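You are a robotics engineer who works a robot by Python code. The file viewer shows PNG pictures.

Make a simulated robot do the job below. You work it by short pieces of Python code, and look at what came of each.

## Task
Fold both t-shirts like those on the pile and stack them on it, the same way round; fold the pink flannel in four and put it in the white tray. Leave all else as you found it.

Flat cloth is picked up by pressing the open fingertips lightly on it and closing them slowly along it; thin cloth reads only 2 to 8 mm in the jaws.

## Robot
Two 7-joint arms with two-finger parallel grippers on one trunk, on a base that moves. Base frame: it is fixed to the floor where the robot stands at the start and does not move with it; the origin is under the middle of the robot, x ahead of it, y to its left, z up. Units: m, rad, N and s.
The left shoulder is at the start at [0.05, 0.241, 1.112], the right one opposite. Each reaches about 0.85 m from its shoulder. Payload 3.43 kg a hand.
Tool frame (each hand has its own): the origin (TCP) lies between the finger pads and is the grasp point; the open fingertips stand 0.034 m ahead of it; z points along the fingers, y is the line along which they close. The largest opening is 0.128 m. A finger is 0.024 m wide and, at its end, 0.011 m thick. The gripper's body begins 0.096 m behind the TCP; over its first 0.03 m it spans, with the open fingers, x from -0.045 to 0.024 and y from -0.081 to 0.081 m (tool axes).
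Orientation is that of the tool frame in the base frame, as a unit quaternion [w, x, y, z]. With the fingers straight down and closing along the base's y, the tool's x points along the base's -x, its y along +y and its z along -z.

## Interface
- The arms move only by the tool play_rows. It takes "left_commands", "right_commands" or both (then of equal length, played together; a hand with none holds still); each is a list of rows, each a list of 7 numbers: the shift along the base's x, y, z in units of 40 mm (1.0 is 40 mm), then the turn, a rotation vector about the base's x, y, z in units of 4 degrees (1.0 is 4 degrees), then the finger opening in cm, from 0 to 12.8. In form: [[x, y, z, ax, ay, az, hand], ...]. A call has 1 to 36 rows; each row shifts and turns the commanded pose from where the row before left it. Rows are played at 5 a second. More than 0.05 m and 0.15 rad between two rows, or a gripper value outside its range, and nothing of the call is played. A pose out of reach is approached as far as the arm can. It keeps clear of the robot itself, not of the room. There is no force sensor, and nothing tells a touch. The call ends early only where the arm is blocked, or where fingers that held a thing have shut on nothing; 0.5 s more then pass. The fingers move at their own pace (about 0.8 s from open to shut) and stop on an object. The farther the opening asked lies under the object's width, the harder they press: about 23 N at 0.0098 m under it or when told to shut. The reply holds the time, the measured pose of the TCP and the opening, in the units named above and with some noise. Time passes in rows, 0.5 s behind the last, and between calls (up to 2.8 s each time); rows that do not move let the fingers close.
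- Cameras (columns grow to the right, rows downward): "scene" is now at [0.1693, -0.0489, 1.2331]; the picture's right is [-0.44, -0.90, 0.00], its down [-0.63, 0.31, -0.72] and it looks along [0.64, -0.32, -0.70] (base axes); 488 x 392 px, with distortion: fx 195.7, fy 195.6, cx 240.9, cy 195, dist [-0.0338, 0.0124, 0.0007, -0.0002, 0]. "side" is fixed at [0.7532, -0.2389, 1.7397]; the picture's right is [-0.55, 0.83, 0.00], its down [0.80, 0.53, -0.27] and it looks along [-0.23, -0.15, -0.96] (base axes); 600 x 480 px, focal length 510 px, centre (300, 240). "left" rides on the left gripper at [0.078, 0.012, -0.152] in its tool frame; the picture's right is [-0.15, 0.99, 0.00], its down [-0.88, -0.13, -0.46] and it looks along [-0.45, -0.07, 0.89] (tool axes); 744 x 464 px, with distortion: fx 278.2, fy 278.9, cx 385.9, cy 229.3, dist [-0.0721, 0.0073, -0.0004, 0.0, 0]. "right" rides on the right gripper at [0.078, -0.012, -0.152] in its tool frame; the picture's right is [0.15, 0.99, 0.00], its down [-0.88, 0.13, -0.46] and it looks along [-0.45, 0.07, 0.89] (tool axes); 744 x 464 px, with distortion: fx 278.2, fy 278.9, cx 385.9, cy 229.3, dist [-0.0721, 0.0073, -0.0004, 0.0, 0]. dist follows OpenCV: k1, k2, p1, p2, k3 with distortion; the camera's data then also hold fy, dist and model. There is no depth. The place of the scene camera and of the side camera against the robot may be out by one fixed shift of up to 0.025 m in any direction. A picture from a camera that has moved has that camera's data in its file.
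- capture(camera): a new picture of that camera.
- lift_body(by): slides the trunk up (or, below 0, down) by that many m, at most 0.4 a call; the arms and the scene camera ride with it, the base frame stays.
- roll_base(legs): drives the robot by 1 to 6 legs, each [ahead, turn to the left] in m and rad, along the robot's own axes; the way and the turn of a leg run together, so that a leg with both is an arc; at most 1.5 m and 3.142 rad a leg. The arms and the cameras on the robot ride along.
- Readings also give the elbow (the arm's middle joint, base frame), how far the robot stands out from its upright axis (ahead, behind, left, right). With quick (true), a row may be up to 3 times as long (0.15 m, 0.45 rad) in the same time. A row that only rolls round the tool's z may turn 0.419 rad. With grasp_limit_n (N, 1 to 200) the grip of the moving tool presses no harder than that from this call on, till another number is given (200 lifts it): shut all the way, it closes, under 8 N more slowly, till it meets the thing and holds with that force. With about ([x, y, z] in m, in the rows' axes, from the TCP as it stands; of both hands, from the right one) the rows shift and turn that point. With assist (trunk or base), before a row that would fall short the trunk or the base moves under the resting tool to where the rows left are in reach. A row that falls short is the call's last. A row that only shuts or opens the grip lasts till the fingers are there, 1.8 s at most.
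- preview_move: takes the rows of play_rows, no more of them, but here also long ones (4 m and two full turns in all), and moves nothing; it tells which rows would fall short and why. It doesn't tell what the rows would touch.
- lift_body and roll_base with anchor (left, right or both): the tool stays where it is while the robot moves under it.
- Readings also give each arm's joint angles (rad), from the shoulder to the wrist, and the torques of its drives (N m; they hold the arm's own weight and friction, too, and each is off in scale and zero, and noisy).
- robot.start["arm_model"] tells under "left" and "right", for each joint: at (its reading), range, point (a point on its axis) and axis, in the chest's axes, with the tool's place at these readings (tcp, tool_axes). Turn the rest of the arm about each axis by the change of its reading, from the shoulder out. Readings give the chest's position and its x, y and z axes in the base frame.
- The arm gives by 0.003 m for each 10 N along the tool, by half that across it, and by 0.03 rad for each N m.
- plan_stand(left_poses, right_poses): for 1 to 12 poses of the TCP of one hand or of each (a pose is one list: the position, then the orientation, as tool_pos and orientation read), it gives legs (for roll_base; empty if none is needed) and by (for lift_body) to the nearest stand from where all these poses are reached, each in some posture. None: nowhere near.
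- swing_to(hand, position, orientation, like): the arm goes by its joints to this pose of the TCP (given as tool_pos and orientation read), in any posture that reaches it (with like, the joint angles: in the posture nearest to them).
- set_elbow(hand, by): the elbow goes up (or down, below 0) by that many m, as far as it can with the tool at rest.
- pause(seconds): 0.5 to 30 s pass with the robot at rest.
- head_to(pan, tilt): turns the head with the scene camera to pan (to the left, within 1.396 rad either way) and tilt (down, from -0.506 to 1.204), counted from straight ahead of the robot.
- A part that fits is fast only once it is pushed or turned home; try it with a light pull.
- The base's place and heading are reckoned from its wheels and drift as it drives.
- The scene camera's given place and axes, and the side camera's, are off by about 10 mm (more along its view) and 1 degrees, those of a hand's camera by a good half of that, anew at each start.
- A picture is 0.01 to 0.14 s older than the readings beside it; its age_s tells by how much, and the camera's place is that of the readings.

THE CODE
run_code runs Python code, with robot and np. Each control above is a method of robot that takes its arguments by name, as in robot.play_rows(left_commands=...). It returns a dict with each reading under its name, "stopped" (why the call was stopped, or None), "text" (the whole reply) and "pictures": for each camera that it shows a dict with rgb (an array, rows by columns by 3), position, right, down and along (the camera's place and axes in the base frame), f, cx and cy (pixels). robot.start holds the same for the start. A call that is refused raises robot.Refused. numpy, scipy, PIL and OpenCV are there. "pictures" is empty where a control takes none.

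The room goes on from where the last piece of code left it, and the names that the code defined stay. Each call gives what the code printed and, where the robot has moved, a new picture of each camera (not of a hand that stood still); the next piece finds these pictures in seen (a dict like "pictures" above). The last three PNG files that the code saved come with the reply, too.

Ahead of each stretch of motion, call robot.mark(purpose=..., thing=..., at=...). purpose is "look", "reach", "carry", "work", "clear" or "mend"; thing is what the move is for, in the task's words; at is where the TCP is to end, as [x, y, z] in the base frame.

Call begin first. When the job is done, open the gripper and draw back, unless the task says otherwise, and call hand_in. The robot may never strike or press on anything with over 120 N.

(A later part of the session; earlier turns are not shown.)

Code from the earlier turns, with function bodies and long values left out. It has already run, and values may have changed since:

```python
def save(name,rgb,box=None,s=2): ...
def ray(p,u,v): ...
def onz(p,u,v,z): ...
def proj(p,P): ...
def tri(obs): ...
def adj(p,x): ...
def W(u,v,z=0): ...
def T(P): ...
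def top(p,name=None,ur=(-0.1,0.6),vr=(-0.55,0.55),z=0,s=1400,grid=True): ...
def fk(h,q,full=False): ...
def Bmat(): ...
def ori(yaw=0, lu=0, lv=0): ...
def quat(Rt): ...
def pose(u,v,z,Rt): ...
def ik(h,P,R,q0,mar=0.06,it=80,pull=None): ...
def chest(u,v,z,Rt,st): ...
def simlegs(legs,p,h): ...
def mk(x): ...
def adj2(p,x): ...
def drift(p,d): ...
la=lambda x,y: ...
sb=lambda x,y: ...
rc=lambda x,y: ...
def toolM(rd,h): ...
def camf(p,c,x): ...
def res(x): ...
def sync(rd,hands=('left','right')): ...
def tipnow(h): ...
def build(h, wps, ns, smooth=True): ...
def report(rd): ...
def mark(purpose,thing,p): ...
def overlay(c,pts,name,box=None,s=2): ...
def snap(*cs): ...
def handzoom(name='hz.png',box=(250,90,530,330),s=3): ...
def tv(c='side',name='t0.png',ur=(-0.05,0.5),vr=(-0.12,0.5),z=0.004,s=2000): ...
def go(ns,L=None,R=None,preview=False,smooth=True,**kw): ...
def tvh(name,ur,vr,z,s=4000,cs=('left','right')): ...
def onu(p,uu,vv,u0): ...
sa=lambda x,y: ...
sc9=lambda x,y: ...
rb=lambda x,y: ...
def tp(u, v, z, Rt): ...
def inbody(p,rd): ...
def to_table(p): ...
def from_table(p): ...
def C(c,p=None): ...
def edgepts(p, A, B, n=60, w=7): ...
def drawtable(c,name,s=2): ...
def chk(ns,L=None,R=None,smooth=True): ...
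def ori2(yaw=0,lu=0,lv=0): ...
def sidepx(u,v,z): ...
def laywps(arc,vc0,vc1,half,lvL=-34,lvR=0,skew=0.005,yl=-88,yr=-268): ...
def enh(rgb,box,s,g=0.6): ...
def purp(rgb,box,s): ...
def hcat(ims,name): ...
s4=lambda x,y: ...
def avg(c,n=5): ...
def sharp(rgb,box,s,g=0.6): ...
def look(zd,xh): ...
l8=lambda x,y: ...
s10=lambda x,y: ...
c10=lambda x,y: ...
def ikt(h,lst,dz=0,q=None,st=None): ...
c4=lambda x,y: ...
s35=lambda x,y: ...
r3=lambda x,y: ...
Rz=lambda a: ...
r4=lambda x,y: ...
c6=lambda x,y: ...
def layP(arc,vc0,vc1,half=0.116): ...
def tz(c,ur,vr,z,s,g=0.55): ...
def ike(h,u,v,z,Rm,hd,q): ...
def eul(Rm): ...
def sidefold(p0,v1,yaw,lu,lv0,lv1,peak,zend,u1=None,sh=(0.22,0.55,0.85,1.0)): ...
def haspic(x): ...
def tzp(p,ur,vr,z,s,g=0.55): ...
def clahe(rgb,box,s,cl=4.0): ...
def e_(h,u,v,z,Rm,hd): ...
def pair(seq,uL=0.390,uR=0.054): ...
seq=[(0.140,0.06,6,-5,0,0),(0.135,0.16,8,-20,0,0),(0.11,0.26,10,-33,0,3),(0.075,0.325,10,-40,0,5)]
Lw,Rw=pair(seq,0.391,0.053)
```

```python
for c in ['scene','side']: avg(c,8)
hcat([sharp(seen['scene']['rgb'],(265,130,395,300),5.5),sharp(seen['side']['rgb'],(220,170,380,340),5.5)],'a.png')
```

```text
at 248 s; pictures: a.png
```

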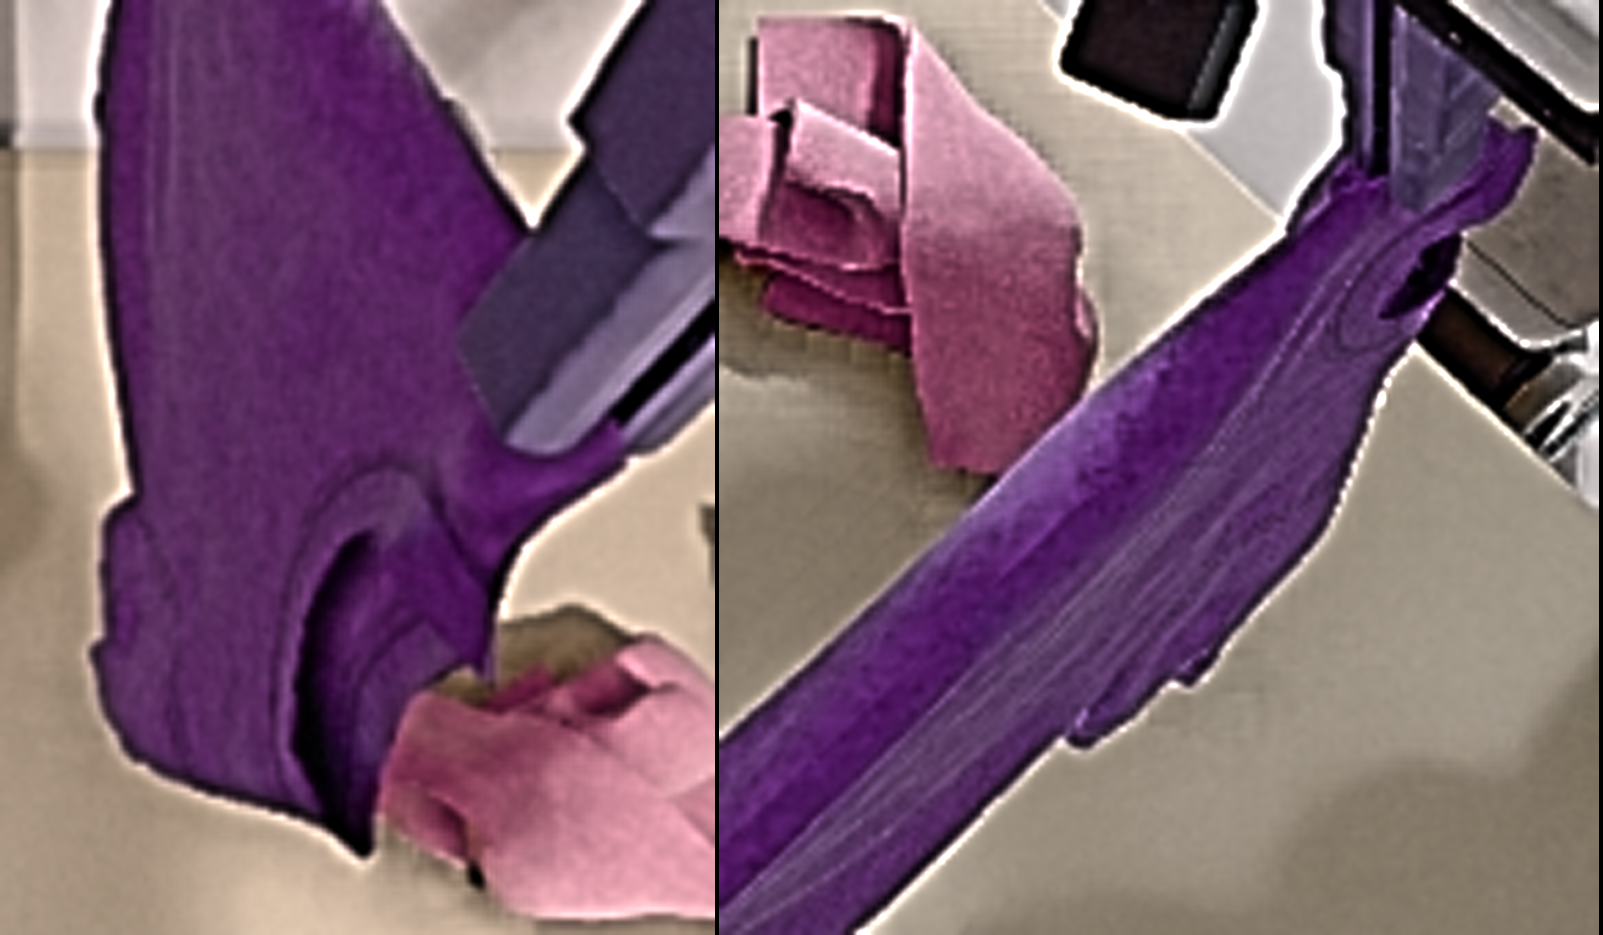

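```python
seq=[(0.025,0.322,10,-43,0,6),(-0.004,0.308,10,-45,0,6),(0.02,0.276,10,-43,0,4),(0.087,0.21,9,-40,0,0),(0.168,0.148,7,-40,0,-4),(0.243,0.088,5,-42,0,-6)]
Lw,Rw=pair(seq,0.391,0.053)
print(chk([3,2,2,4,4,4],Lw,Rw))
mark('mend','purple t-shirt',(0.053,0.298,0.016))
r=go([3,2,2,4,4,4],Lw,Rw)
snap('left','right','side','scene')
hcat([tz('side',(-0.02,0.46),(-0.05,0.36),0.005,1500),tz('scene',(-0.02,0.46),(-0.05,0.36),0.005,1500)],'a.png')
```

```text
every row is in reach
left tip [0.3915 0.243  0.0884] err [ 0.5 -0.1  0.5] rot 0.3 w 0.0037 q [ 1.4   0.54 -1.39  1.04  2.04 -1.2   0.33] tq [10.9  1.4  5.5  1.6  0.8  0.5  0.1] elb [0.1  0.54 0.29]
right tip [0.0529 0.2428 0.0874] err [-0.  -0.3 -0.6] rot 0.2 w 0.0034 q [ 2.04 -0.18 -1.83  1.77 -1.13  1.27  1.8 ] tq [ 9.6  2.9  5.1 -2.6 -0.   0.  -0.1] elb [ 0.1  -0.01  0.47]
t 252.0 stopped None
at 252 s; pictures: scene, right, left, side, a.png
```

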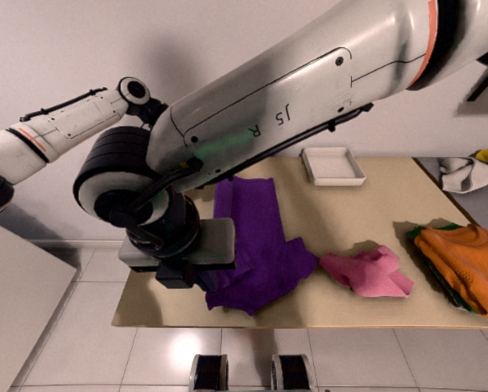

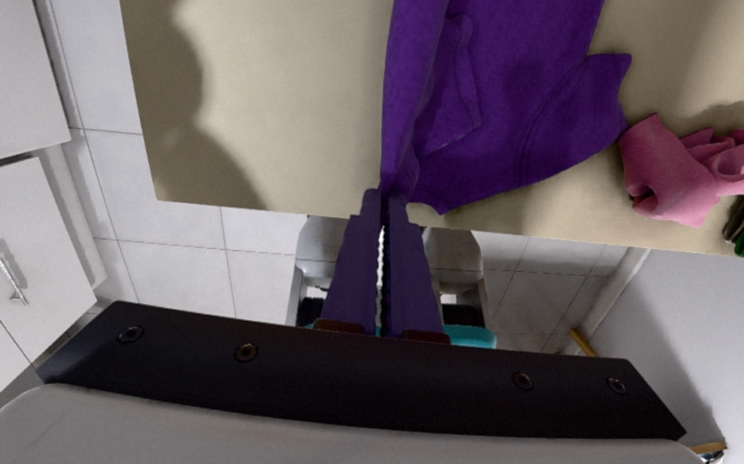

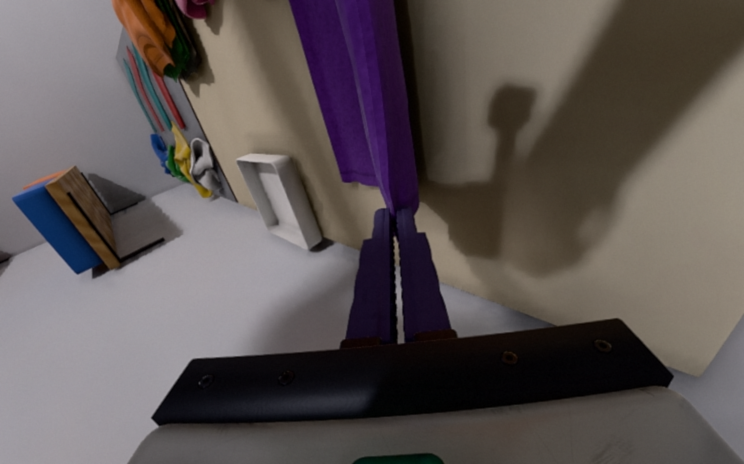

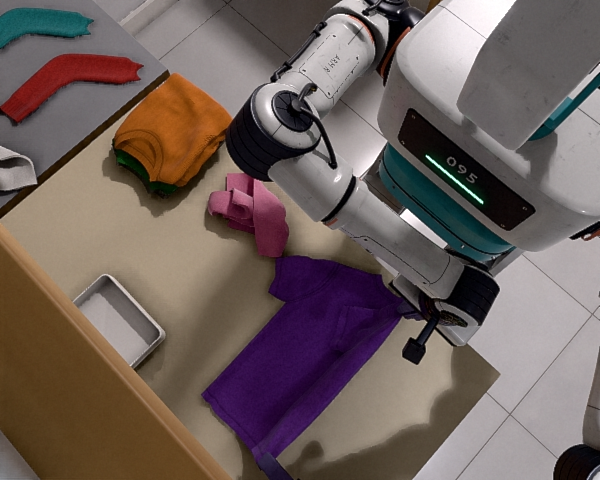

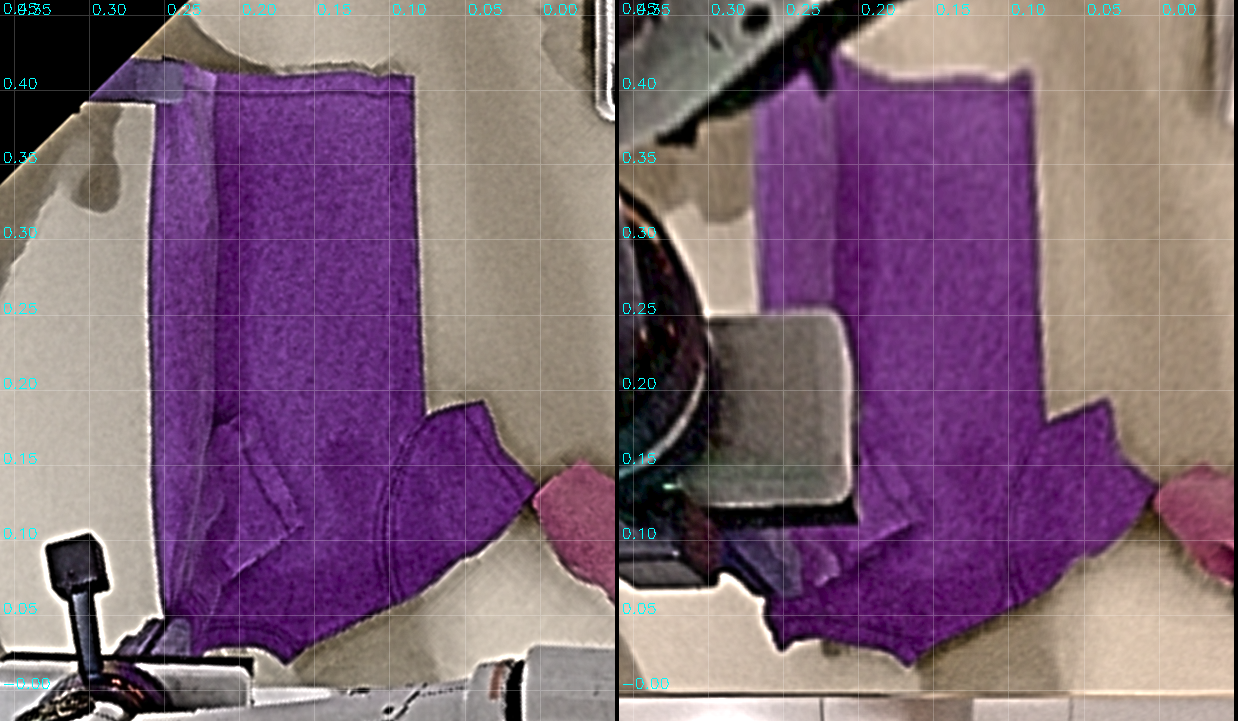

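```python
seq=[(0.282,0.048,4,-42,0,-8),(0.299,0.019,3,-42,0,-8)]
Lw,Rw=pair(seq,0.391,0.053)
Lw+=[([0.391,0.303,0.022],None,0.020),([0.391,0.335,0.035],ori2(0,3,-35),0.026),([0.385,0.33,0.08],ori2(0,5,-20),0.03)]
Rw+=[([0.053,0.302,0.019],None,0.020),([0.053,0.332,0.021],ori2(-180,0,4),0.026),([0.06,0.31,0.08],ori2(-180,0,6),0.03)]
print(chk([3,3,3,3,4],Lw,Rw))
r=go([3,3],Lw[:2],Rw[:2])
mark('clear','purple t-shirt',(0.06,0.31,0.08))
r=go([3,3,4],Lw[2:],Rw[2:])
snap('left','right','side','scene')
hcat([tz('side',(-0.02,0.46),(-0.05,0.36),0.005,1500),tz('scene',(-0.02,0.46),(-0.05,0.36),0.005,1500)],'a.png')
```

```text
right hand would fall short: row 5, 6 (row 5: the arm would meet the robot's body; short by 0.012 m and 0.0 rad; another posture of the arm reaches the last pose; with assist the robot looks for a place from which the rows are in reach)
Traceback (most recent call last):
  File "code105", line 6, in <module>
    r=go([3,3],Lw[:2],Rw[:2])
  File "code18", line 13, in go
    if 'every row is in reach' not in t and not kw.pop('force',False): raise RuntimeError('NOT MOVED: '+t)
                                                                       ^^^^^^^^^^^^^^^^^^^^^^^^^^^^^^^^^^^
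RuntimeError: NOT MOVED: right hand would fall short: row 5, 6 (row 5: the arm would meet the robot's body; short by 0.011 m and 0.0 rad; no clear posture reaches the last pose from here; it does with the tool turned by [0.262, -0.052, 0.0] rad about the base axes; with assist the robot looks for a place from which the rows are in reach)
at 252 s; pictures: scene, side
```

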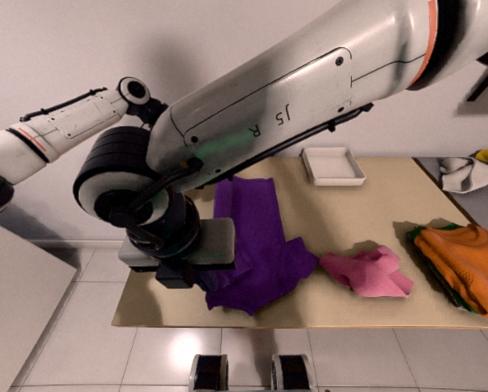

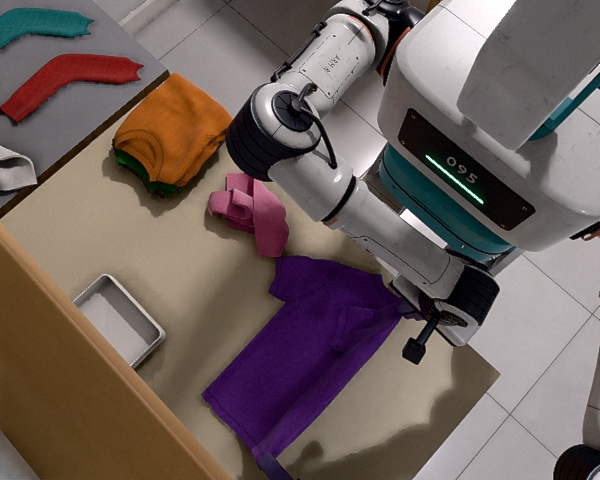

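```python
seq=[(0.282,0.048,4,-42,-2,-2),(0.299,0.019,3,-42,-3,1)]
Lw,Rw=pair(seq,0.391,0.053)
Lw+=[([0.391,0.303,0.022],None,0.020),([0.391,0.335,0.035],ori2(0,3,-35),0.026),([0.385,0.33,0.08],ori2(0,5,-20),0.03)]
Rw+=[([0.053,0.302,0.019],ori2(-180,-3,2),0.020),([0.053,0.330,0.021],ori2(-180,-3,9),0.026),([0.06,0.31,0.08],ori2(-180,-3,9),0.03)]
t=chk([3,3,3,3,4],Lw,Rw); print(t)
if 'every' in t:
    mark('mend','purple t-shirt',(0.053,0.299,0.019))
    r=go([3,3],Lw[:2],Rw[:2])
    mark('clear','purple t-shirt',(0.06,0.31,0.08))
    r=go([3,3,4],Lw[2:],Rw[2:])
    snap('left','right','side','scene')
    hcat([tz('side',(-0.02,0.46),(-0.05,0.36),0.005,1500),tz('scene',(-0.02,0.46),(-0.05,0.36),0.005,1500)],'a.png')
```

```text
every row is in reach
left tip [0.3909 0.2979 0.0197] err [-0.  -1.2  0.8] rot 0.3 w 0.0037 q [ 1.28  0.55 -1.35  0.86  2.06 -1.25  0.12] tq [11.6  1.4  4.2  2.   0.9  0.2  0.1] elb [0.09 0.55 0.26]
right tip [0.0533 0.299  0.0194] err [ 0.2 -0.   0.4] rot 0.2 w 0.0034 q [ 1.87 -0.28 -1.94  1.64 -1.23  1.09  1.78] tq [ 9.8  1.7  4.9 -2.6  0.1  0.1 -0.2] elb [0.11 0.02 0.41]
t 253.8 stopped None
left tip [0.3851 0.3297 0.0808] err [ 0.1 -0.4  0.8] rot 0.2 w 0.0295 q [ 1.54  0.59 -1.52  1.13  1.8  -1.34  0.5 ] tq [10.4  1.7  5.5  0.4  0.6  0.2  0. ] elb [0.1  0.56 0.33]
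right tip [0.0596 0.3103 0.0805] err [-0.4  0.1  0.5] rot 0.4 w 0.0301 q [ 1.94 -0.14 -1.82  1.74 -1.22  1.06  1.78] tq [ 9.2  1.6  5.2 -3.1 -0.1 -0.1 -0.1] elb [ 0.11 -0.02  0.44]
t 256.6 stopped None
at 257 s; pictures: scene, right, left, side, a.png
```

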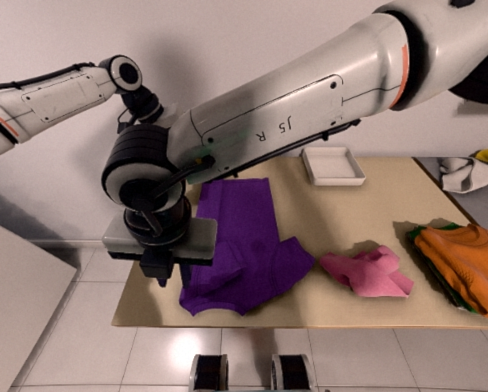

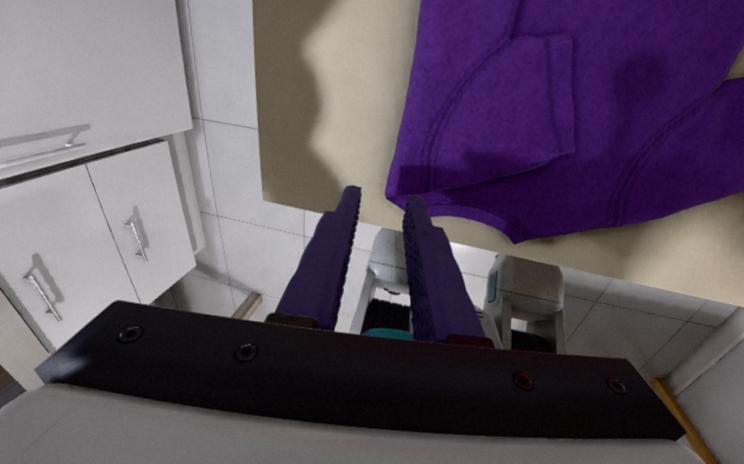

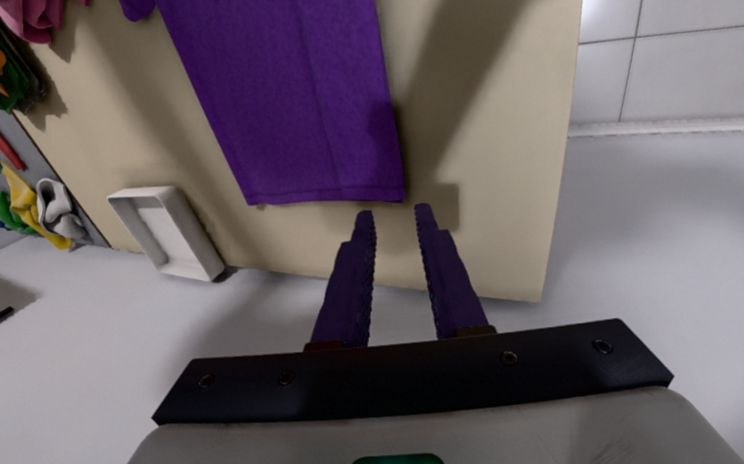

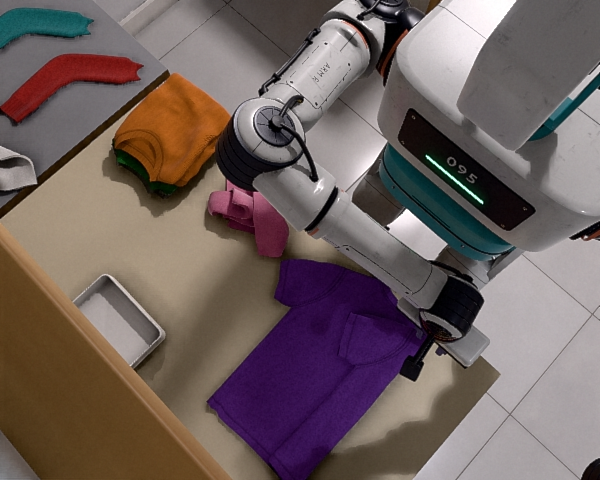

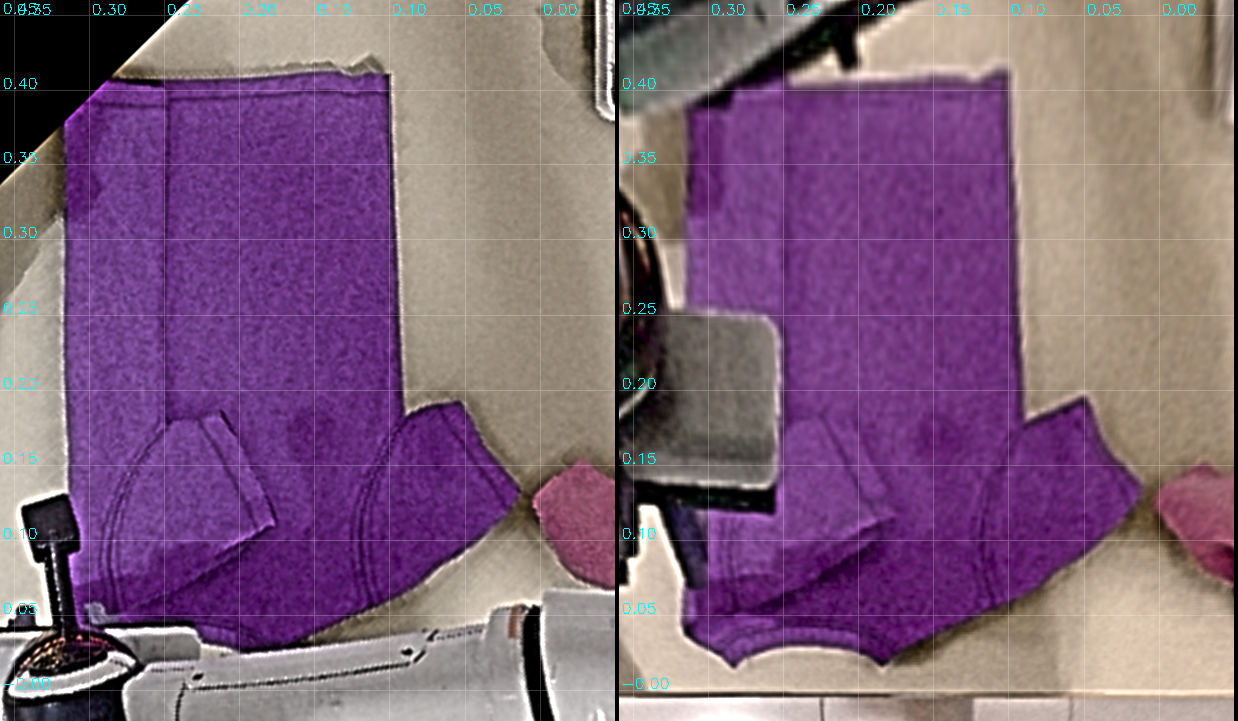

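```python
Lw=[([0.388,0.22,0.075],ori2(0,7,-6),0.03),([0.393,0.114,0.035],ori2(0,9,0),0.028)]
Rw=[([0.10,0.17,0.08],ori2(-180,0,5),0.032),([0.14,0.036,0.04],ori2(-180,0,2),0.032)]
print(chk([5,6],Lw,Rw))
mark('reach','purple t-shirt',(0.14,0.036,0.004))
r=go([5,6],Lw,Rw)
snap('left','right','side')
hcat([tz('right',(0.04,0.22),(-0.04,0.2),0.006,2800),tz('left',(0.28,0.46),(0.05,0.34),0.006,2800)],'a.png')
```

```text
every row is in reach
left tip [0.3927 0.1133 0.0353] err [-0.2 -0.7  0.3] rot 0.3 w 0.0295 q [ 1.54 -0.25 -1.68  0.53  1.54 -1.38  0.78] tq [11.9  1.1  2.2  0.1 -0.2  0.1  0.1] elb [0.12 0.31 0.32]
right tip [0.1399 0.0358 0.0402] err [-0.1 -0.2  0.2] rot 0.1 w 0.0301 q [ 1.99  0.6  -2.12  2.14 -1.42  1.1   1.41] tq [10.1 -1.4  5.  -1.4 -0.1  0.1 -0. ] elb [ 0.08 -0.24  0.43]
t 259.3 stopped None
at 259 s; pictures: scene, right, left, side, a.png
```

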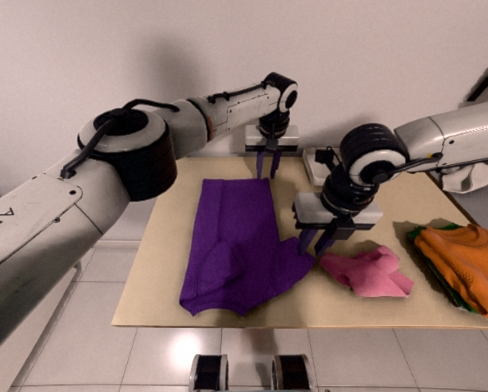

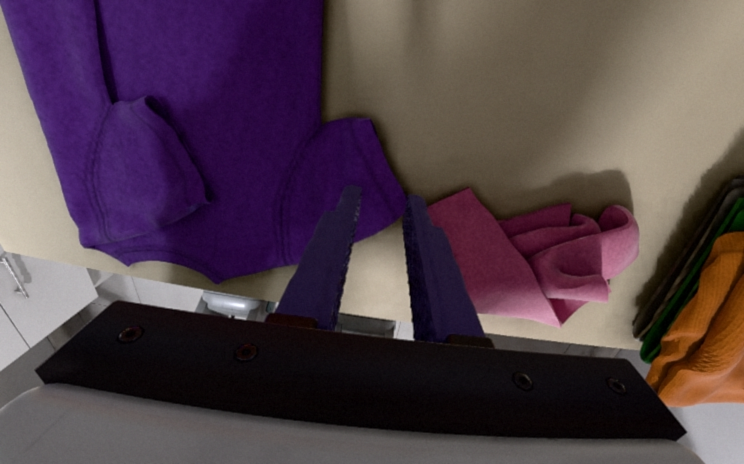

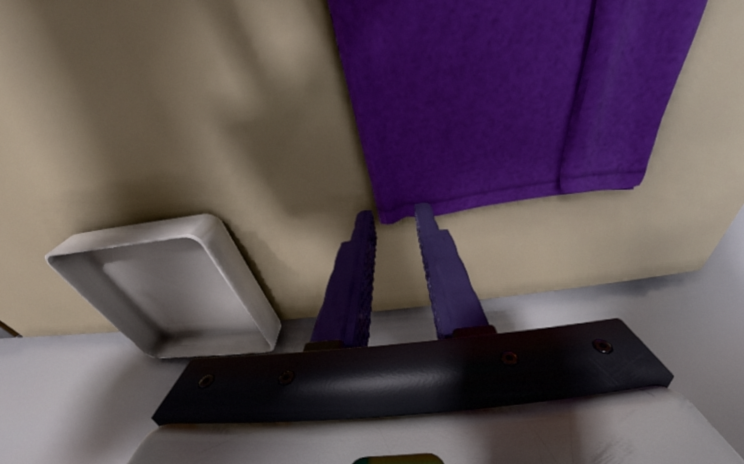

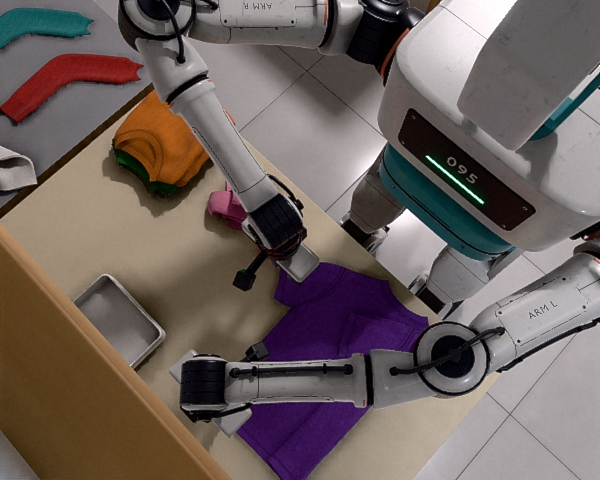

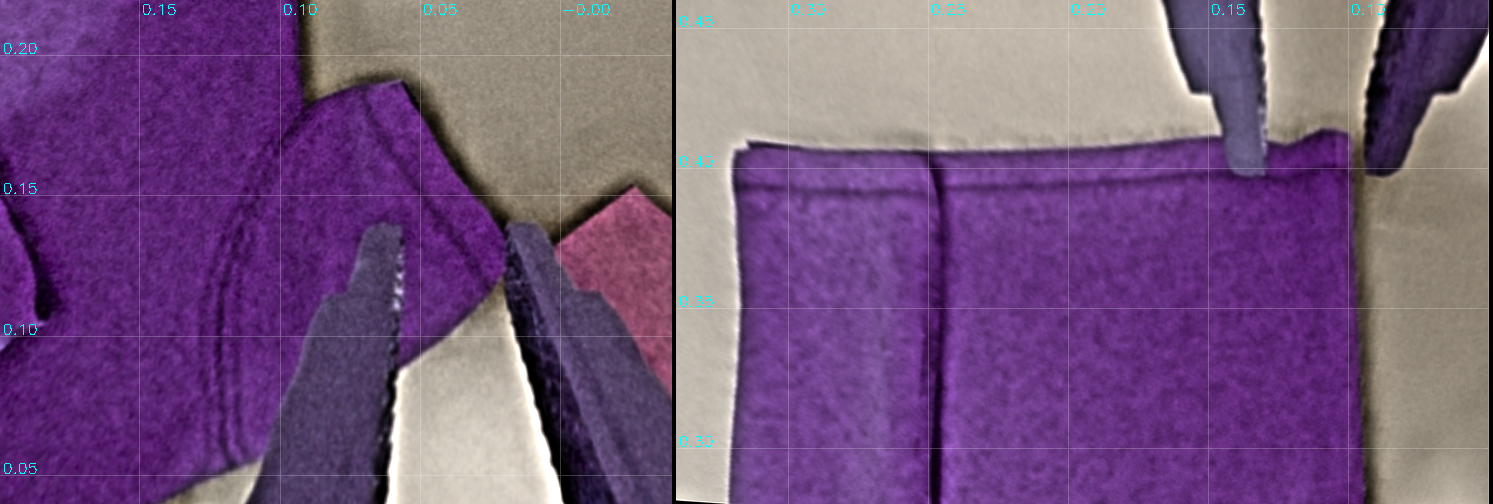

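```python
Lw=[([0.394,0.1135,0.012],ori2(0,8,1),0.0295),([0.394,0.1135,0.0045],None,0.0295),([0.394,0.1258,0.0045],None,0.005),(None,None,0.0)]
Rw=[([0.136,0.038,0.013],ori2(-180,0,1),0.034),([0.136,0.038,0.0035],None,0.034),([0.136,0.0525,0.0033],None,0.005),(None,None,0.0)]
r=go([3,3,7,2],Lw,Rw,smooth=False)
for l1,l2 in ((-35,-25),(-35,-18),(-35,-12),(-35,-5)):
    Lw=sidefold((0.394,0.126),0.184,0,7,1,l1,0.044,0.022)
    Rw=sidefold((0.136,0.0525),0.254,-180,0,1,l2,0.085,0.030)
    print(l1,l2,chk([5,4,4,3],Lw,Rw))
```

```text
Traceback (most recent call last):
  File "code108", line 3, in <module>
    r=go([3,3,7,2],Lw,Rw,smooth=False)
  File "code18", line 13, in go
    if 'every row is in reach' not in t and not kw.pop('force',False): raise RuntimeError('NOT MOVED: '+t)
                                                                       ^^^^^^^^^^^^^^^^^^^^^^^^^^^^^^^^^^^
RuntimeError: NOT MOVED: left hand would fall short: row 3 (row 3: the arm would meet the robot's body; short by 0.006 m and 0.0 rad; another posture of the arm reaches the last pose; with assist the robot looks for a place from which the rows are in reach)
at 259 s; pictures: scene, side
```

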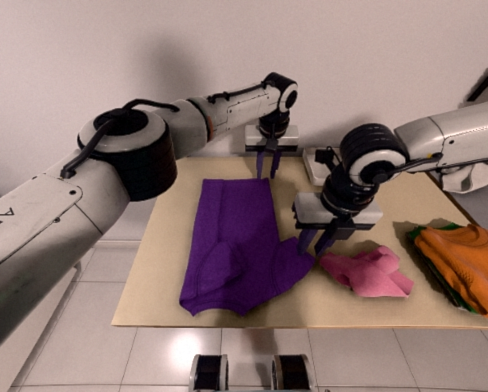

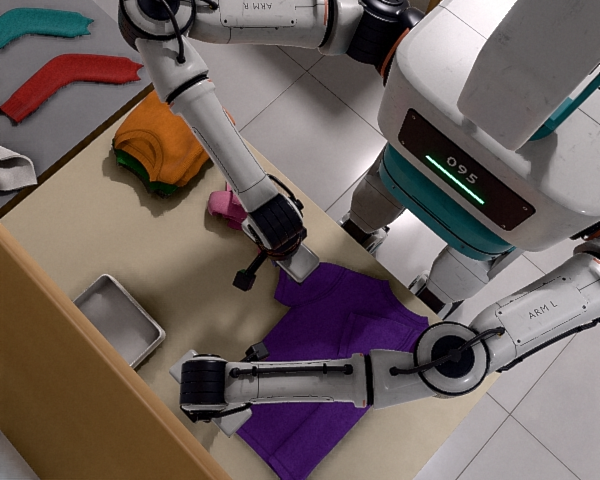

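```python
Lw=[([0.392,0.1135,0.013],ori2(0,11,-1),0.0295),([0.392,0.1135,0.005],None,0.0295),([0.392,0.1258,0.005],None,0.005),(None,None,0.0)]
Rw=[([0.136,0.038,0.013],ori2(-180,0,1),0.034),([0.136,0.038,0.0035],None,0.034),([0.136,0.0525,0.0033],None,0.005),(None,None,0.0)]
r=go([3,3,7,2],Lw,Rw,smooth=False)
for l1,l2 in ((-35,-25),(-35,-18),(-35,-12),(-35,-5)):
    Lw=sidefold((0.392,0.126),0.184,0,10,-1,l1,0.044,0.022)
    Rw=sidefold((0.136,0.0525),0.254,-180,0,1,l2,0.085,0.030)
    print(l1,l2,chk([5,4,4,3],Lw,Rw))
```

```text
left tip [0.392  0.1248 0.0079] err [-0.  -0.9  2.9] rot 0.2 w 0.0034 q [ 1.52 -0.14 -1.74  0.73  1.52 -1.28  0.89] tq [ 9.5  0.8  2.5 -1.  -0.2 -0.2  0.1] elb [0.13 0.34 0.32]
right tip [0.1365 0.0522 0.0062] err [ 0.4 -0.3  2.9] rot 0.3 w 0.0034 q [ 1.92  0.5  -2.16  2.1  -1.51  1.04  1.5 ] tq [ 8.7 -1.1  3.6 -0.9  0.  -0.1 -0.1] elb [ 0.1  -0.21  0.42]
t 263.6 stopped None
-35 -25 right hand would fall short: row 14, 15, 16 (row 14: the arm would meet the robot's body; short by 0.008 m and 0.017 rad; no clear posture reaches the last pose from here; it does with the tool turned by [0.297, -0.401, 0.157] rad about the base axes; with ass
-35 -18 right hand would fall short: row 16 (row 16: the arm would meet the robot's body; short by 0.008 m and 0.0 rad; no clear posture reaches the last pose from here; it does with the tool turned by [0.506, -0.105, 0.0] rad about the base axes; with assist the robo
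-35 -12 every row is in reach
-35 -5 every row is in reach
at 264 s; pictures: scene, right, left, side
```

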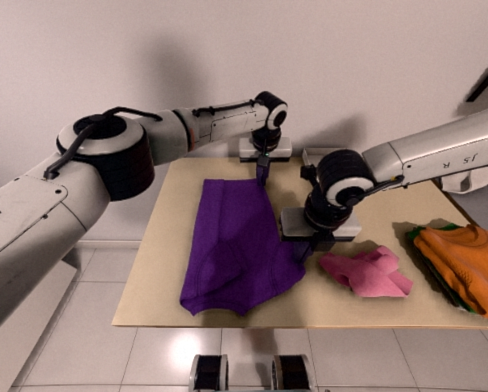

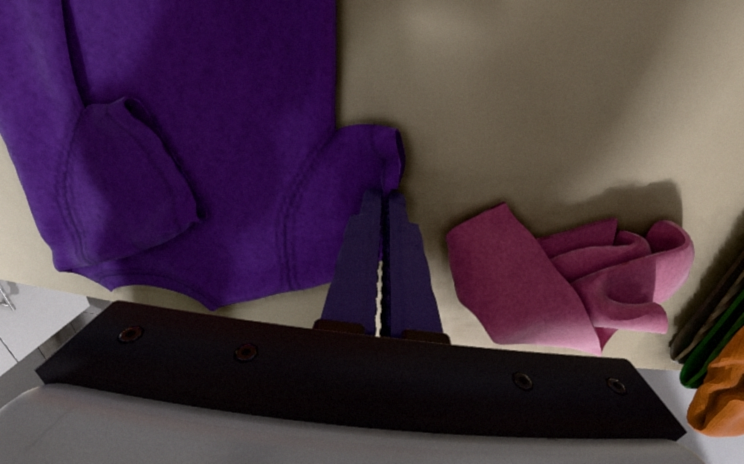

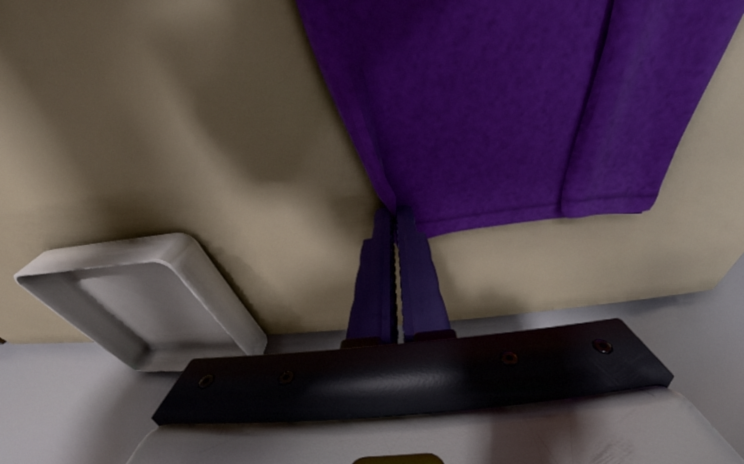

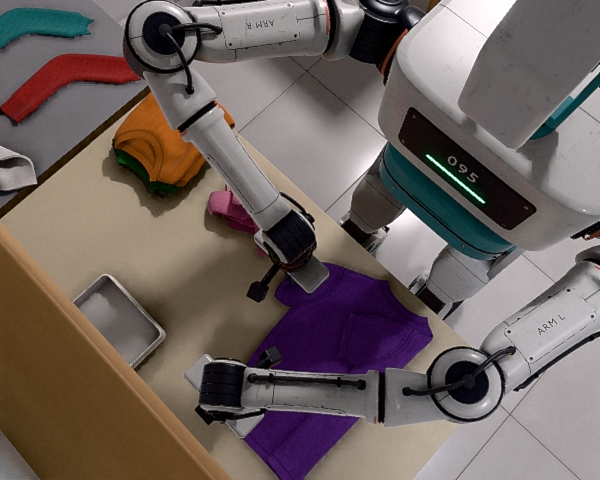

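```python
Lw=sidefold((0.392,0.126),0.184,0,10,-1,-35,0.044,0.022)
Rw=sidefold((0.136,0.0525),0.254,-180,0,1,-11,0.085,0.030,u1=0.132)
mark('work','purple t-shirt',(0.132,0.254,0.03))
r=go([5,4,4,3],Lw,Rw)
snap('left','right','side')
hcat([tz('right',(0.0,0.25),(0.1,0.36),0.012,2400),tz('left',(0.2,0.45),(0.1,0.36),0.010,2400)],'a.png')
```

```text
left tip [0.3917 0.183  0.0226] err [-0.4 -1.   0.6] rot 0.2 w 0.0031 q [ 1.33  0.42 -1.45  1.12  1.79 -1.    0.49] tq [11.2  1.1  5.7  1.6  0.6  0.3  0.1] elb [0.11 0.51 0.27]
right tip [0.1325 0.2537 0.0302] err [ 0.5 -0.5  0.2] rot 0.4 w 0.0031 q [ 1.86 -0.29 -1.98  1.41 -1.18  1.34  1.56] tq [11.3  2.4  4.7 -2.2 -0.2  0.1 -0. ] elb [0.11 0.03 0.41]
t 267.3 stopped None
at 269 s; pictures: scene, right, left, side, a.png
```

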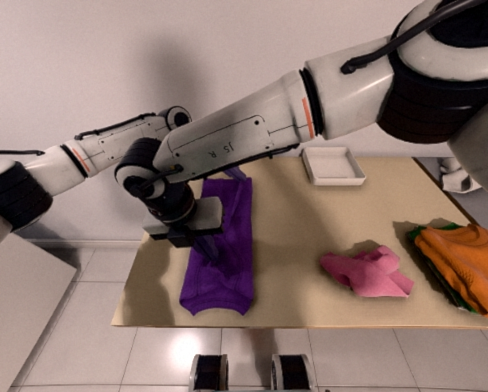

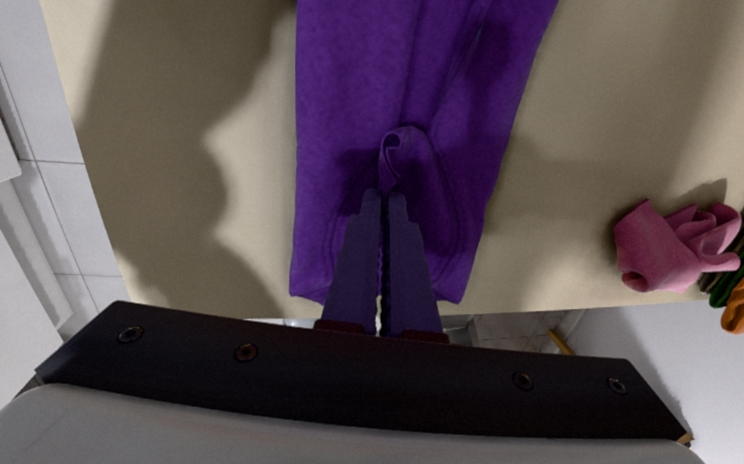

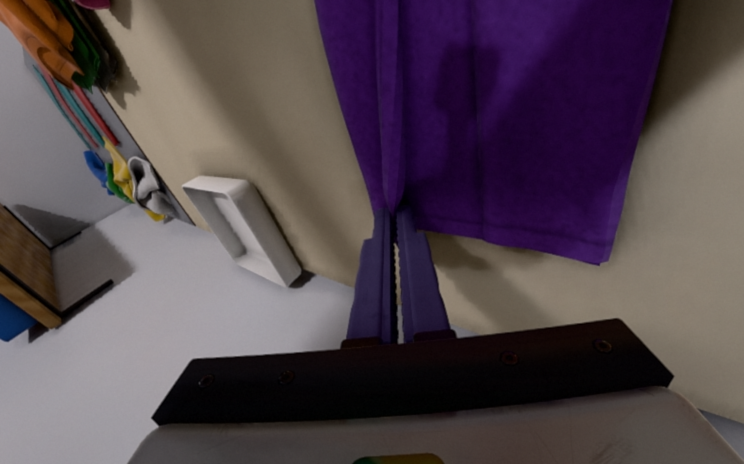

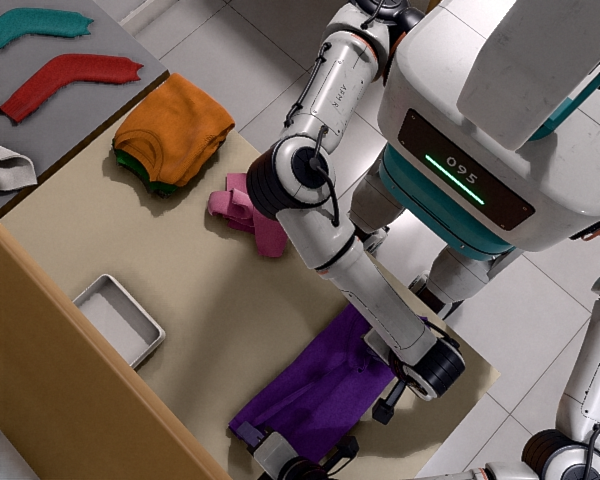

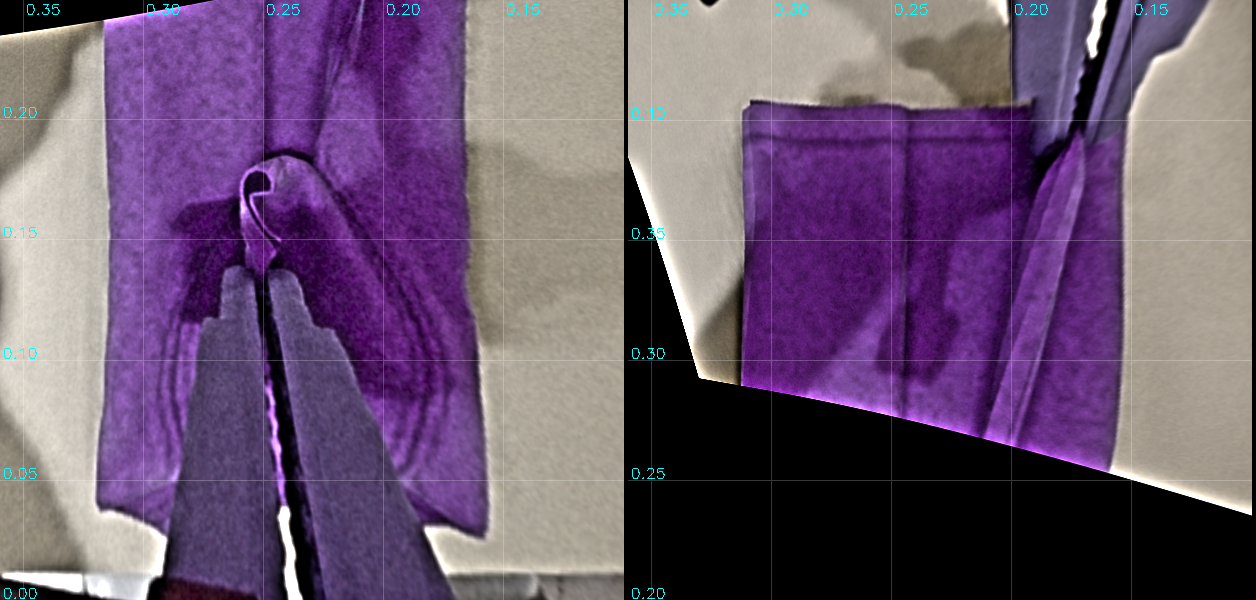

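```python
Lw=[([0.392,0.187,0.022],ori2(0,9,-28),0.028),([0.392,0.212,0.017],ori2(0,7,-15),0.034),([0.392,0.245,0.018],ori2(0,6,-8),0.034),([0.35,0.29,0.085],ori2(-15,6,-8),0.036)]
Rw=[([0.134,0.256,0.028],ori2(-180,0,-8),0.028),([0.138,0.282,0.024],ori2(-180,0,0),0.034),([0.140,0.315,0.024],ori2(-180,0,10),0.034),([0.115,0.27,0.09],ori2(-195,0,12),0.036)]
t=chk([3,3,3,4],Lw,Rw); print(t)
if 'every' in t:
    mark('clear','purple t-shirt',(0.115,0.27,0.09))
    r=go([3,3,3,4],Lw,Rw)
    snap('left','right','side')
    hcat([tz('right',(0.0,0.45),(0.1,0.36),0.012,1800),tz('left',(0.0,0.45),(0.1,0.36),0.010,1800),tz('side',(0.0,0.45),(0.1,0.36),0.010,1800)],'a.png')
```

```text
every row is in reach
left tip [0.3502 0.2894 0.0855] err [ 0.2 -0.7  0.5] rot 0.2 w 0.0347 q [ 1.65  0.5  -1.65  1.35  1.66 -1.38  0.57] tq [10.2  0.2  5.2 -0.5  0.1 -0.2  0. ] elb [0.11 0.54 0.36]
right tip [0.1151 0.2695 0.0906] err [ 0.2 -0.6  0.5] rot 0.3 w 0.0353 q [ 1.98  0.04 -1.88  1.81 -1.24  1.    1.92] tq [10.5  1.1  5.4 -2.9 -0.1 -0.1 -0.2] elb [ 0.12 -0.07  0.45]
t 276.9 stopped None
at 277 s; pictures: scene, right, left, side, a.png
```

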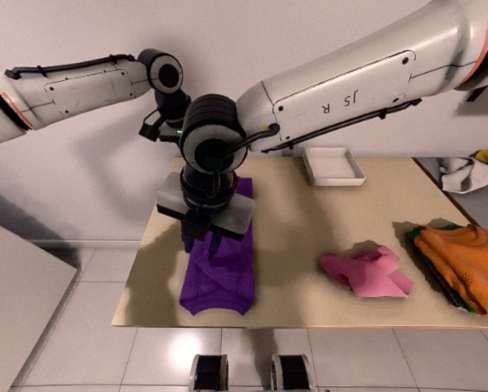

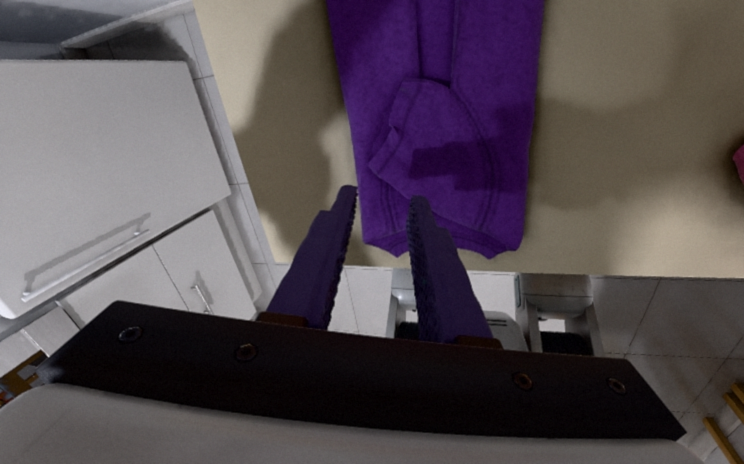

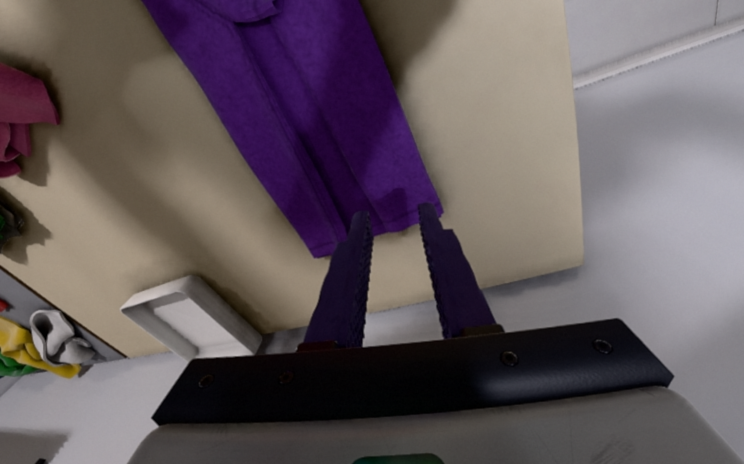

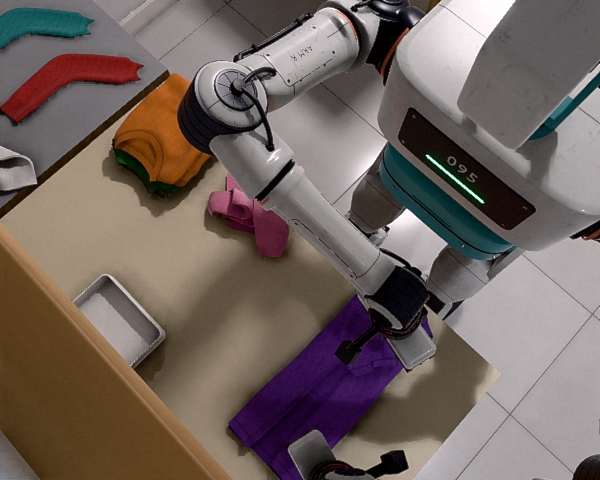

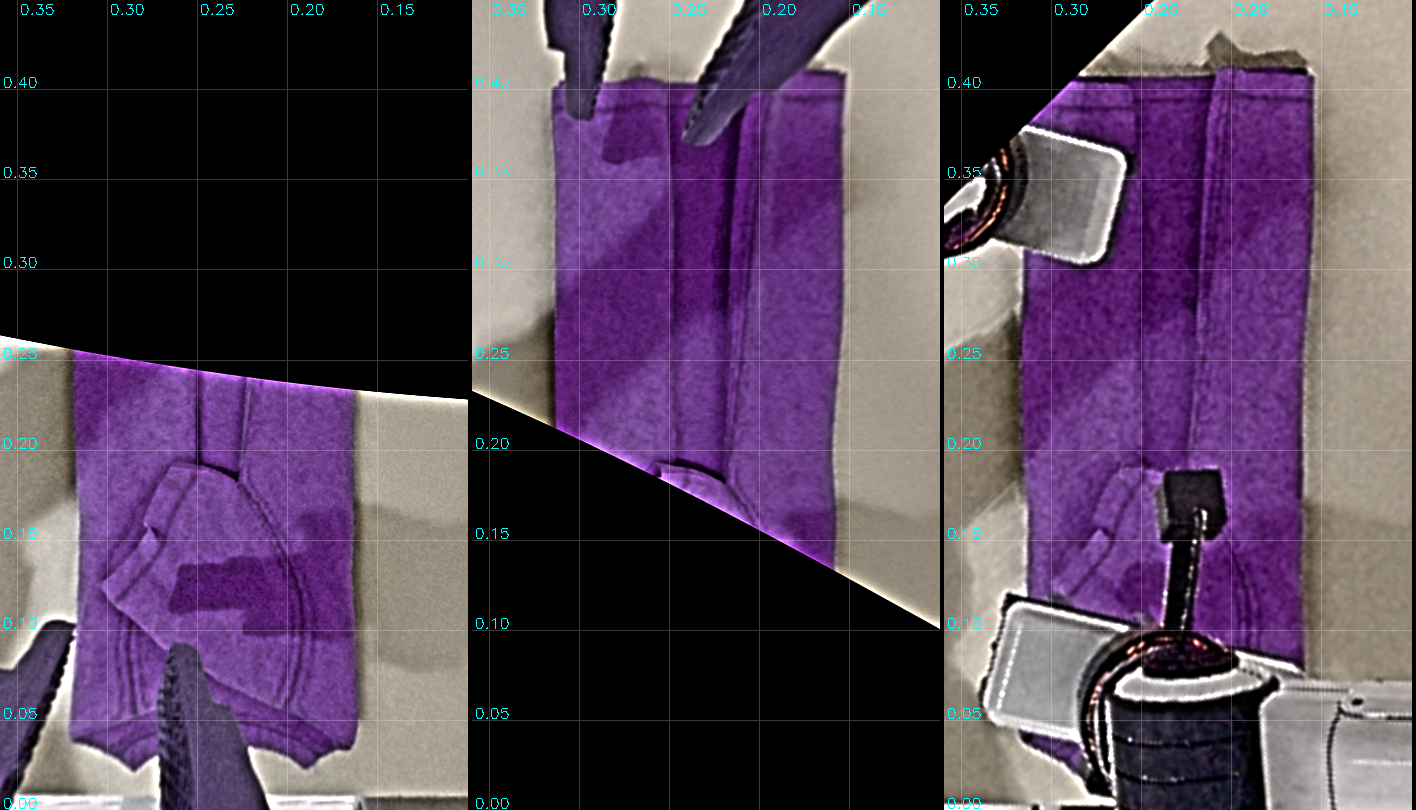

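```python
Lw=[([0.27,0.335,0.09],ori2(-45,4,-8),0.04),([0.13,0.33,0.08],ori2(-75,4,-8),0.04),([0.05,0.303,0.045],ori2(-90,5,-7),0.04)]
Rw=[([0.085,0.19,0.085],ori2(-160,2,12),0.04),([0.06,0.165,0.07],ori2(-120,4,12),0.04),([0.05,0.174,0.045],ori2(-90,5,11),0.04)]
t=chk([5,6,5],Lw,Rw); print(t)
if 'every' in t:
    mark('reach','purple t-shirt',(0.05,0.174,0.005))
    r=go([5,6,5],Lw,Rw)
    snap('left','right','side')
    hcat([tz('right',(-0.02,0.14),(0.12,0.35),0.010,3200),tz('left',(-0.02,0.14),(0.12,0.35),0.010,3200)],'a.png')
```

```text
left hand would fall short: row 15, 16 (row 15: joint 4 at its end (1 is at the shoulder); short by 0.007 m and 0.017 rad; the last pose is in reach with the trunk moved by 0.1 m; with assist the robot looks for a place from which the rows are in reach)
at 277 s; pictures: scene, side
```

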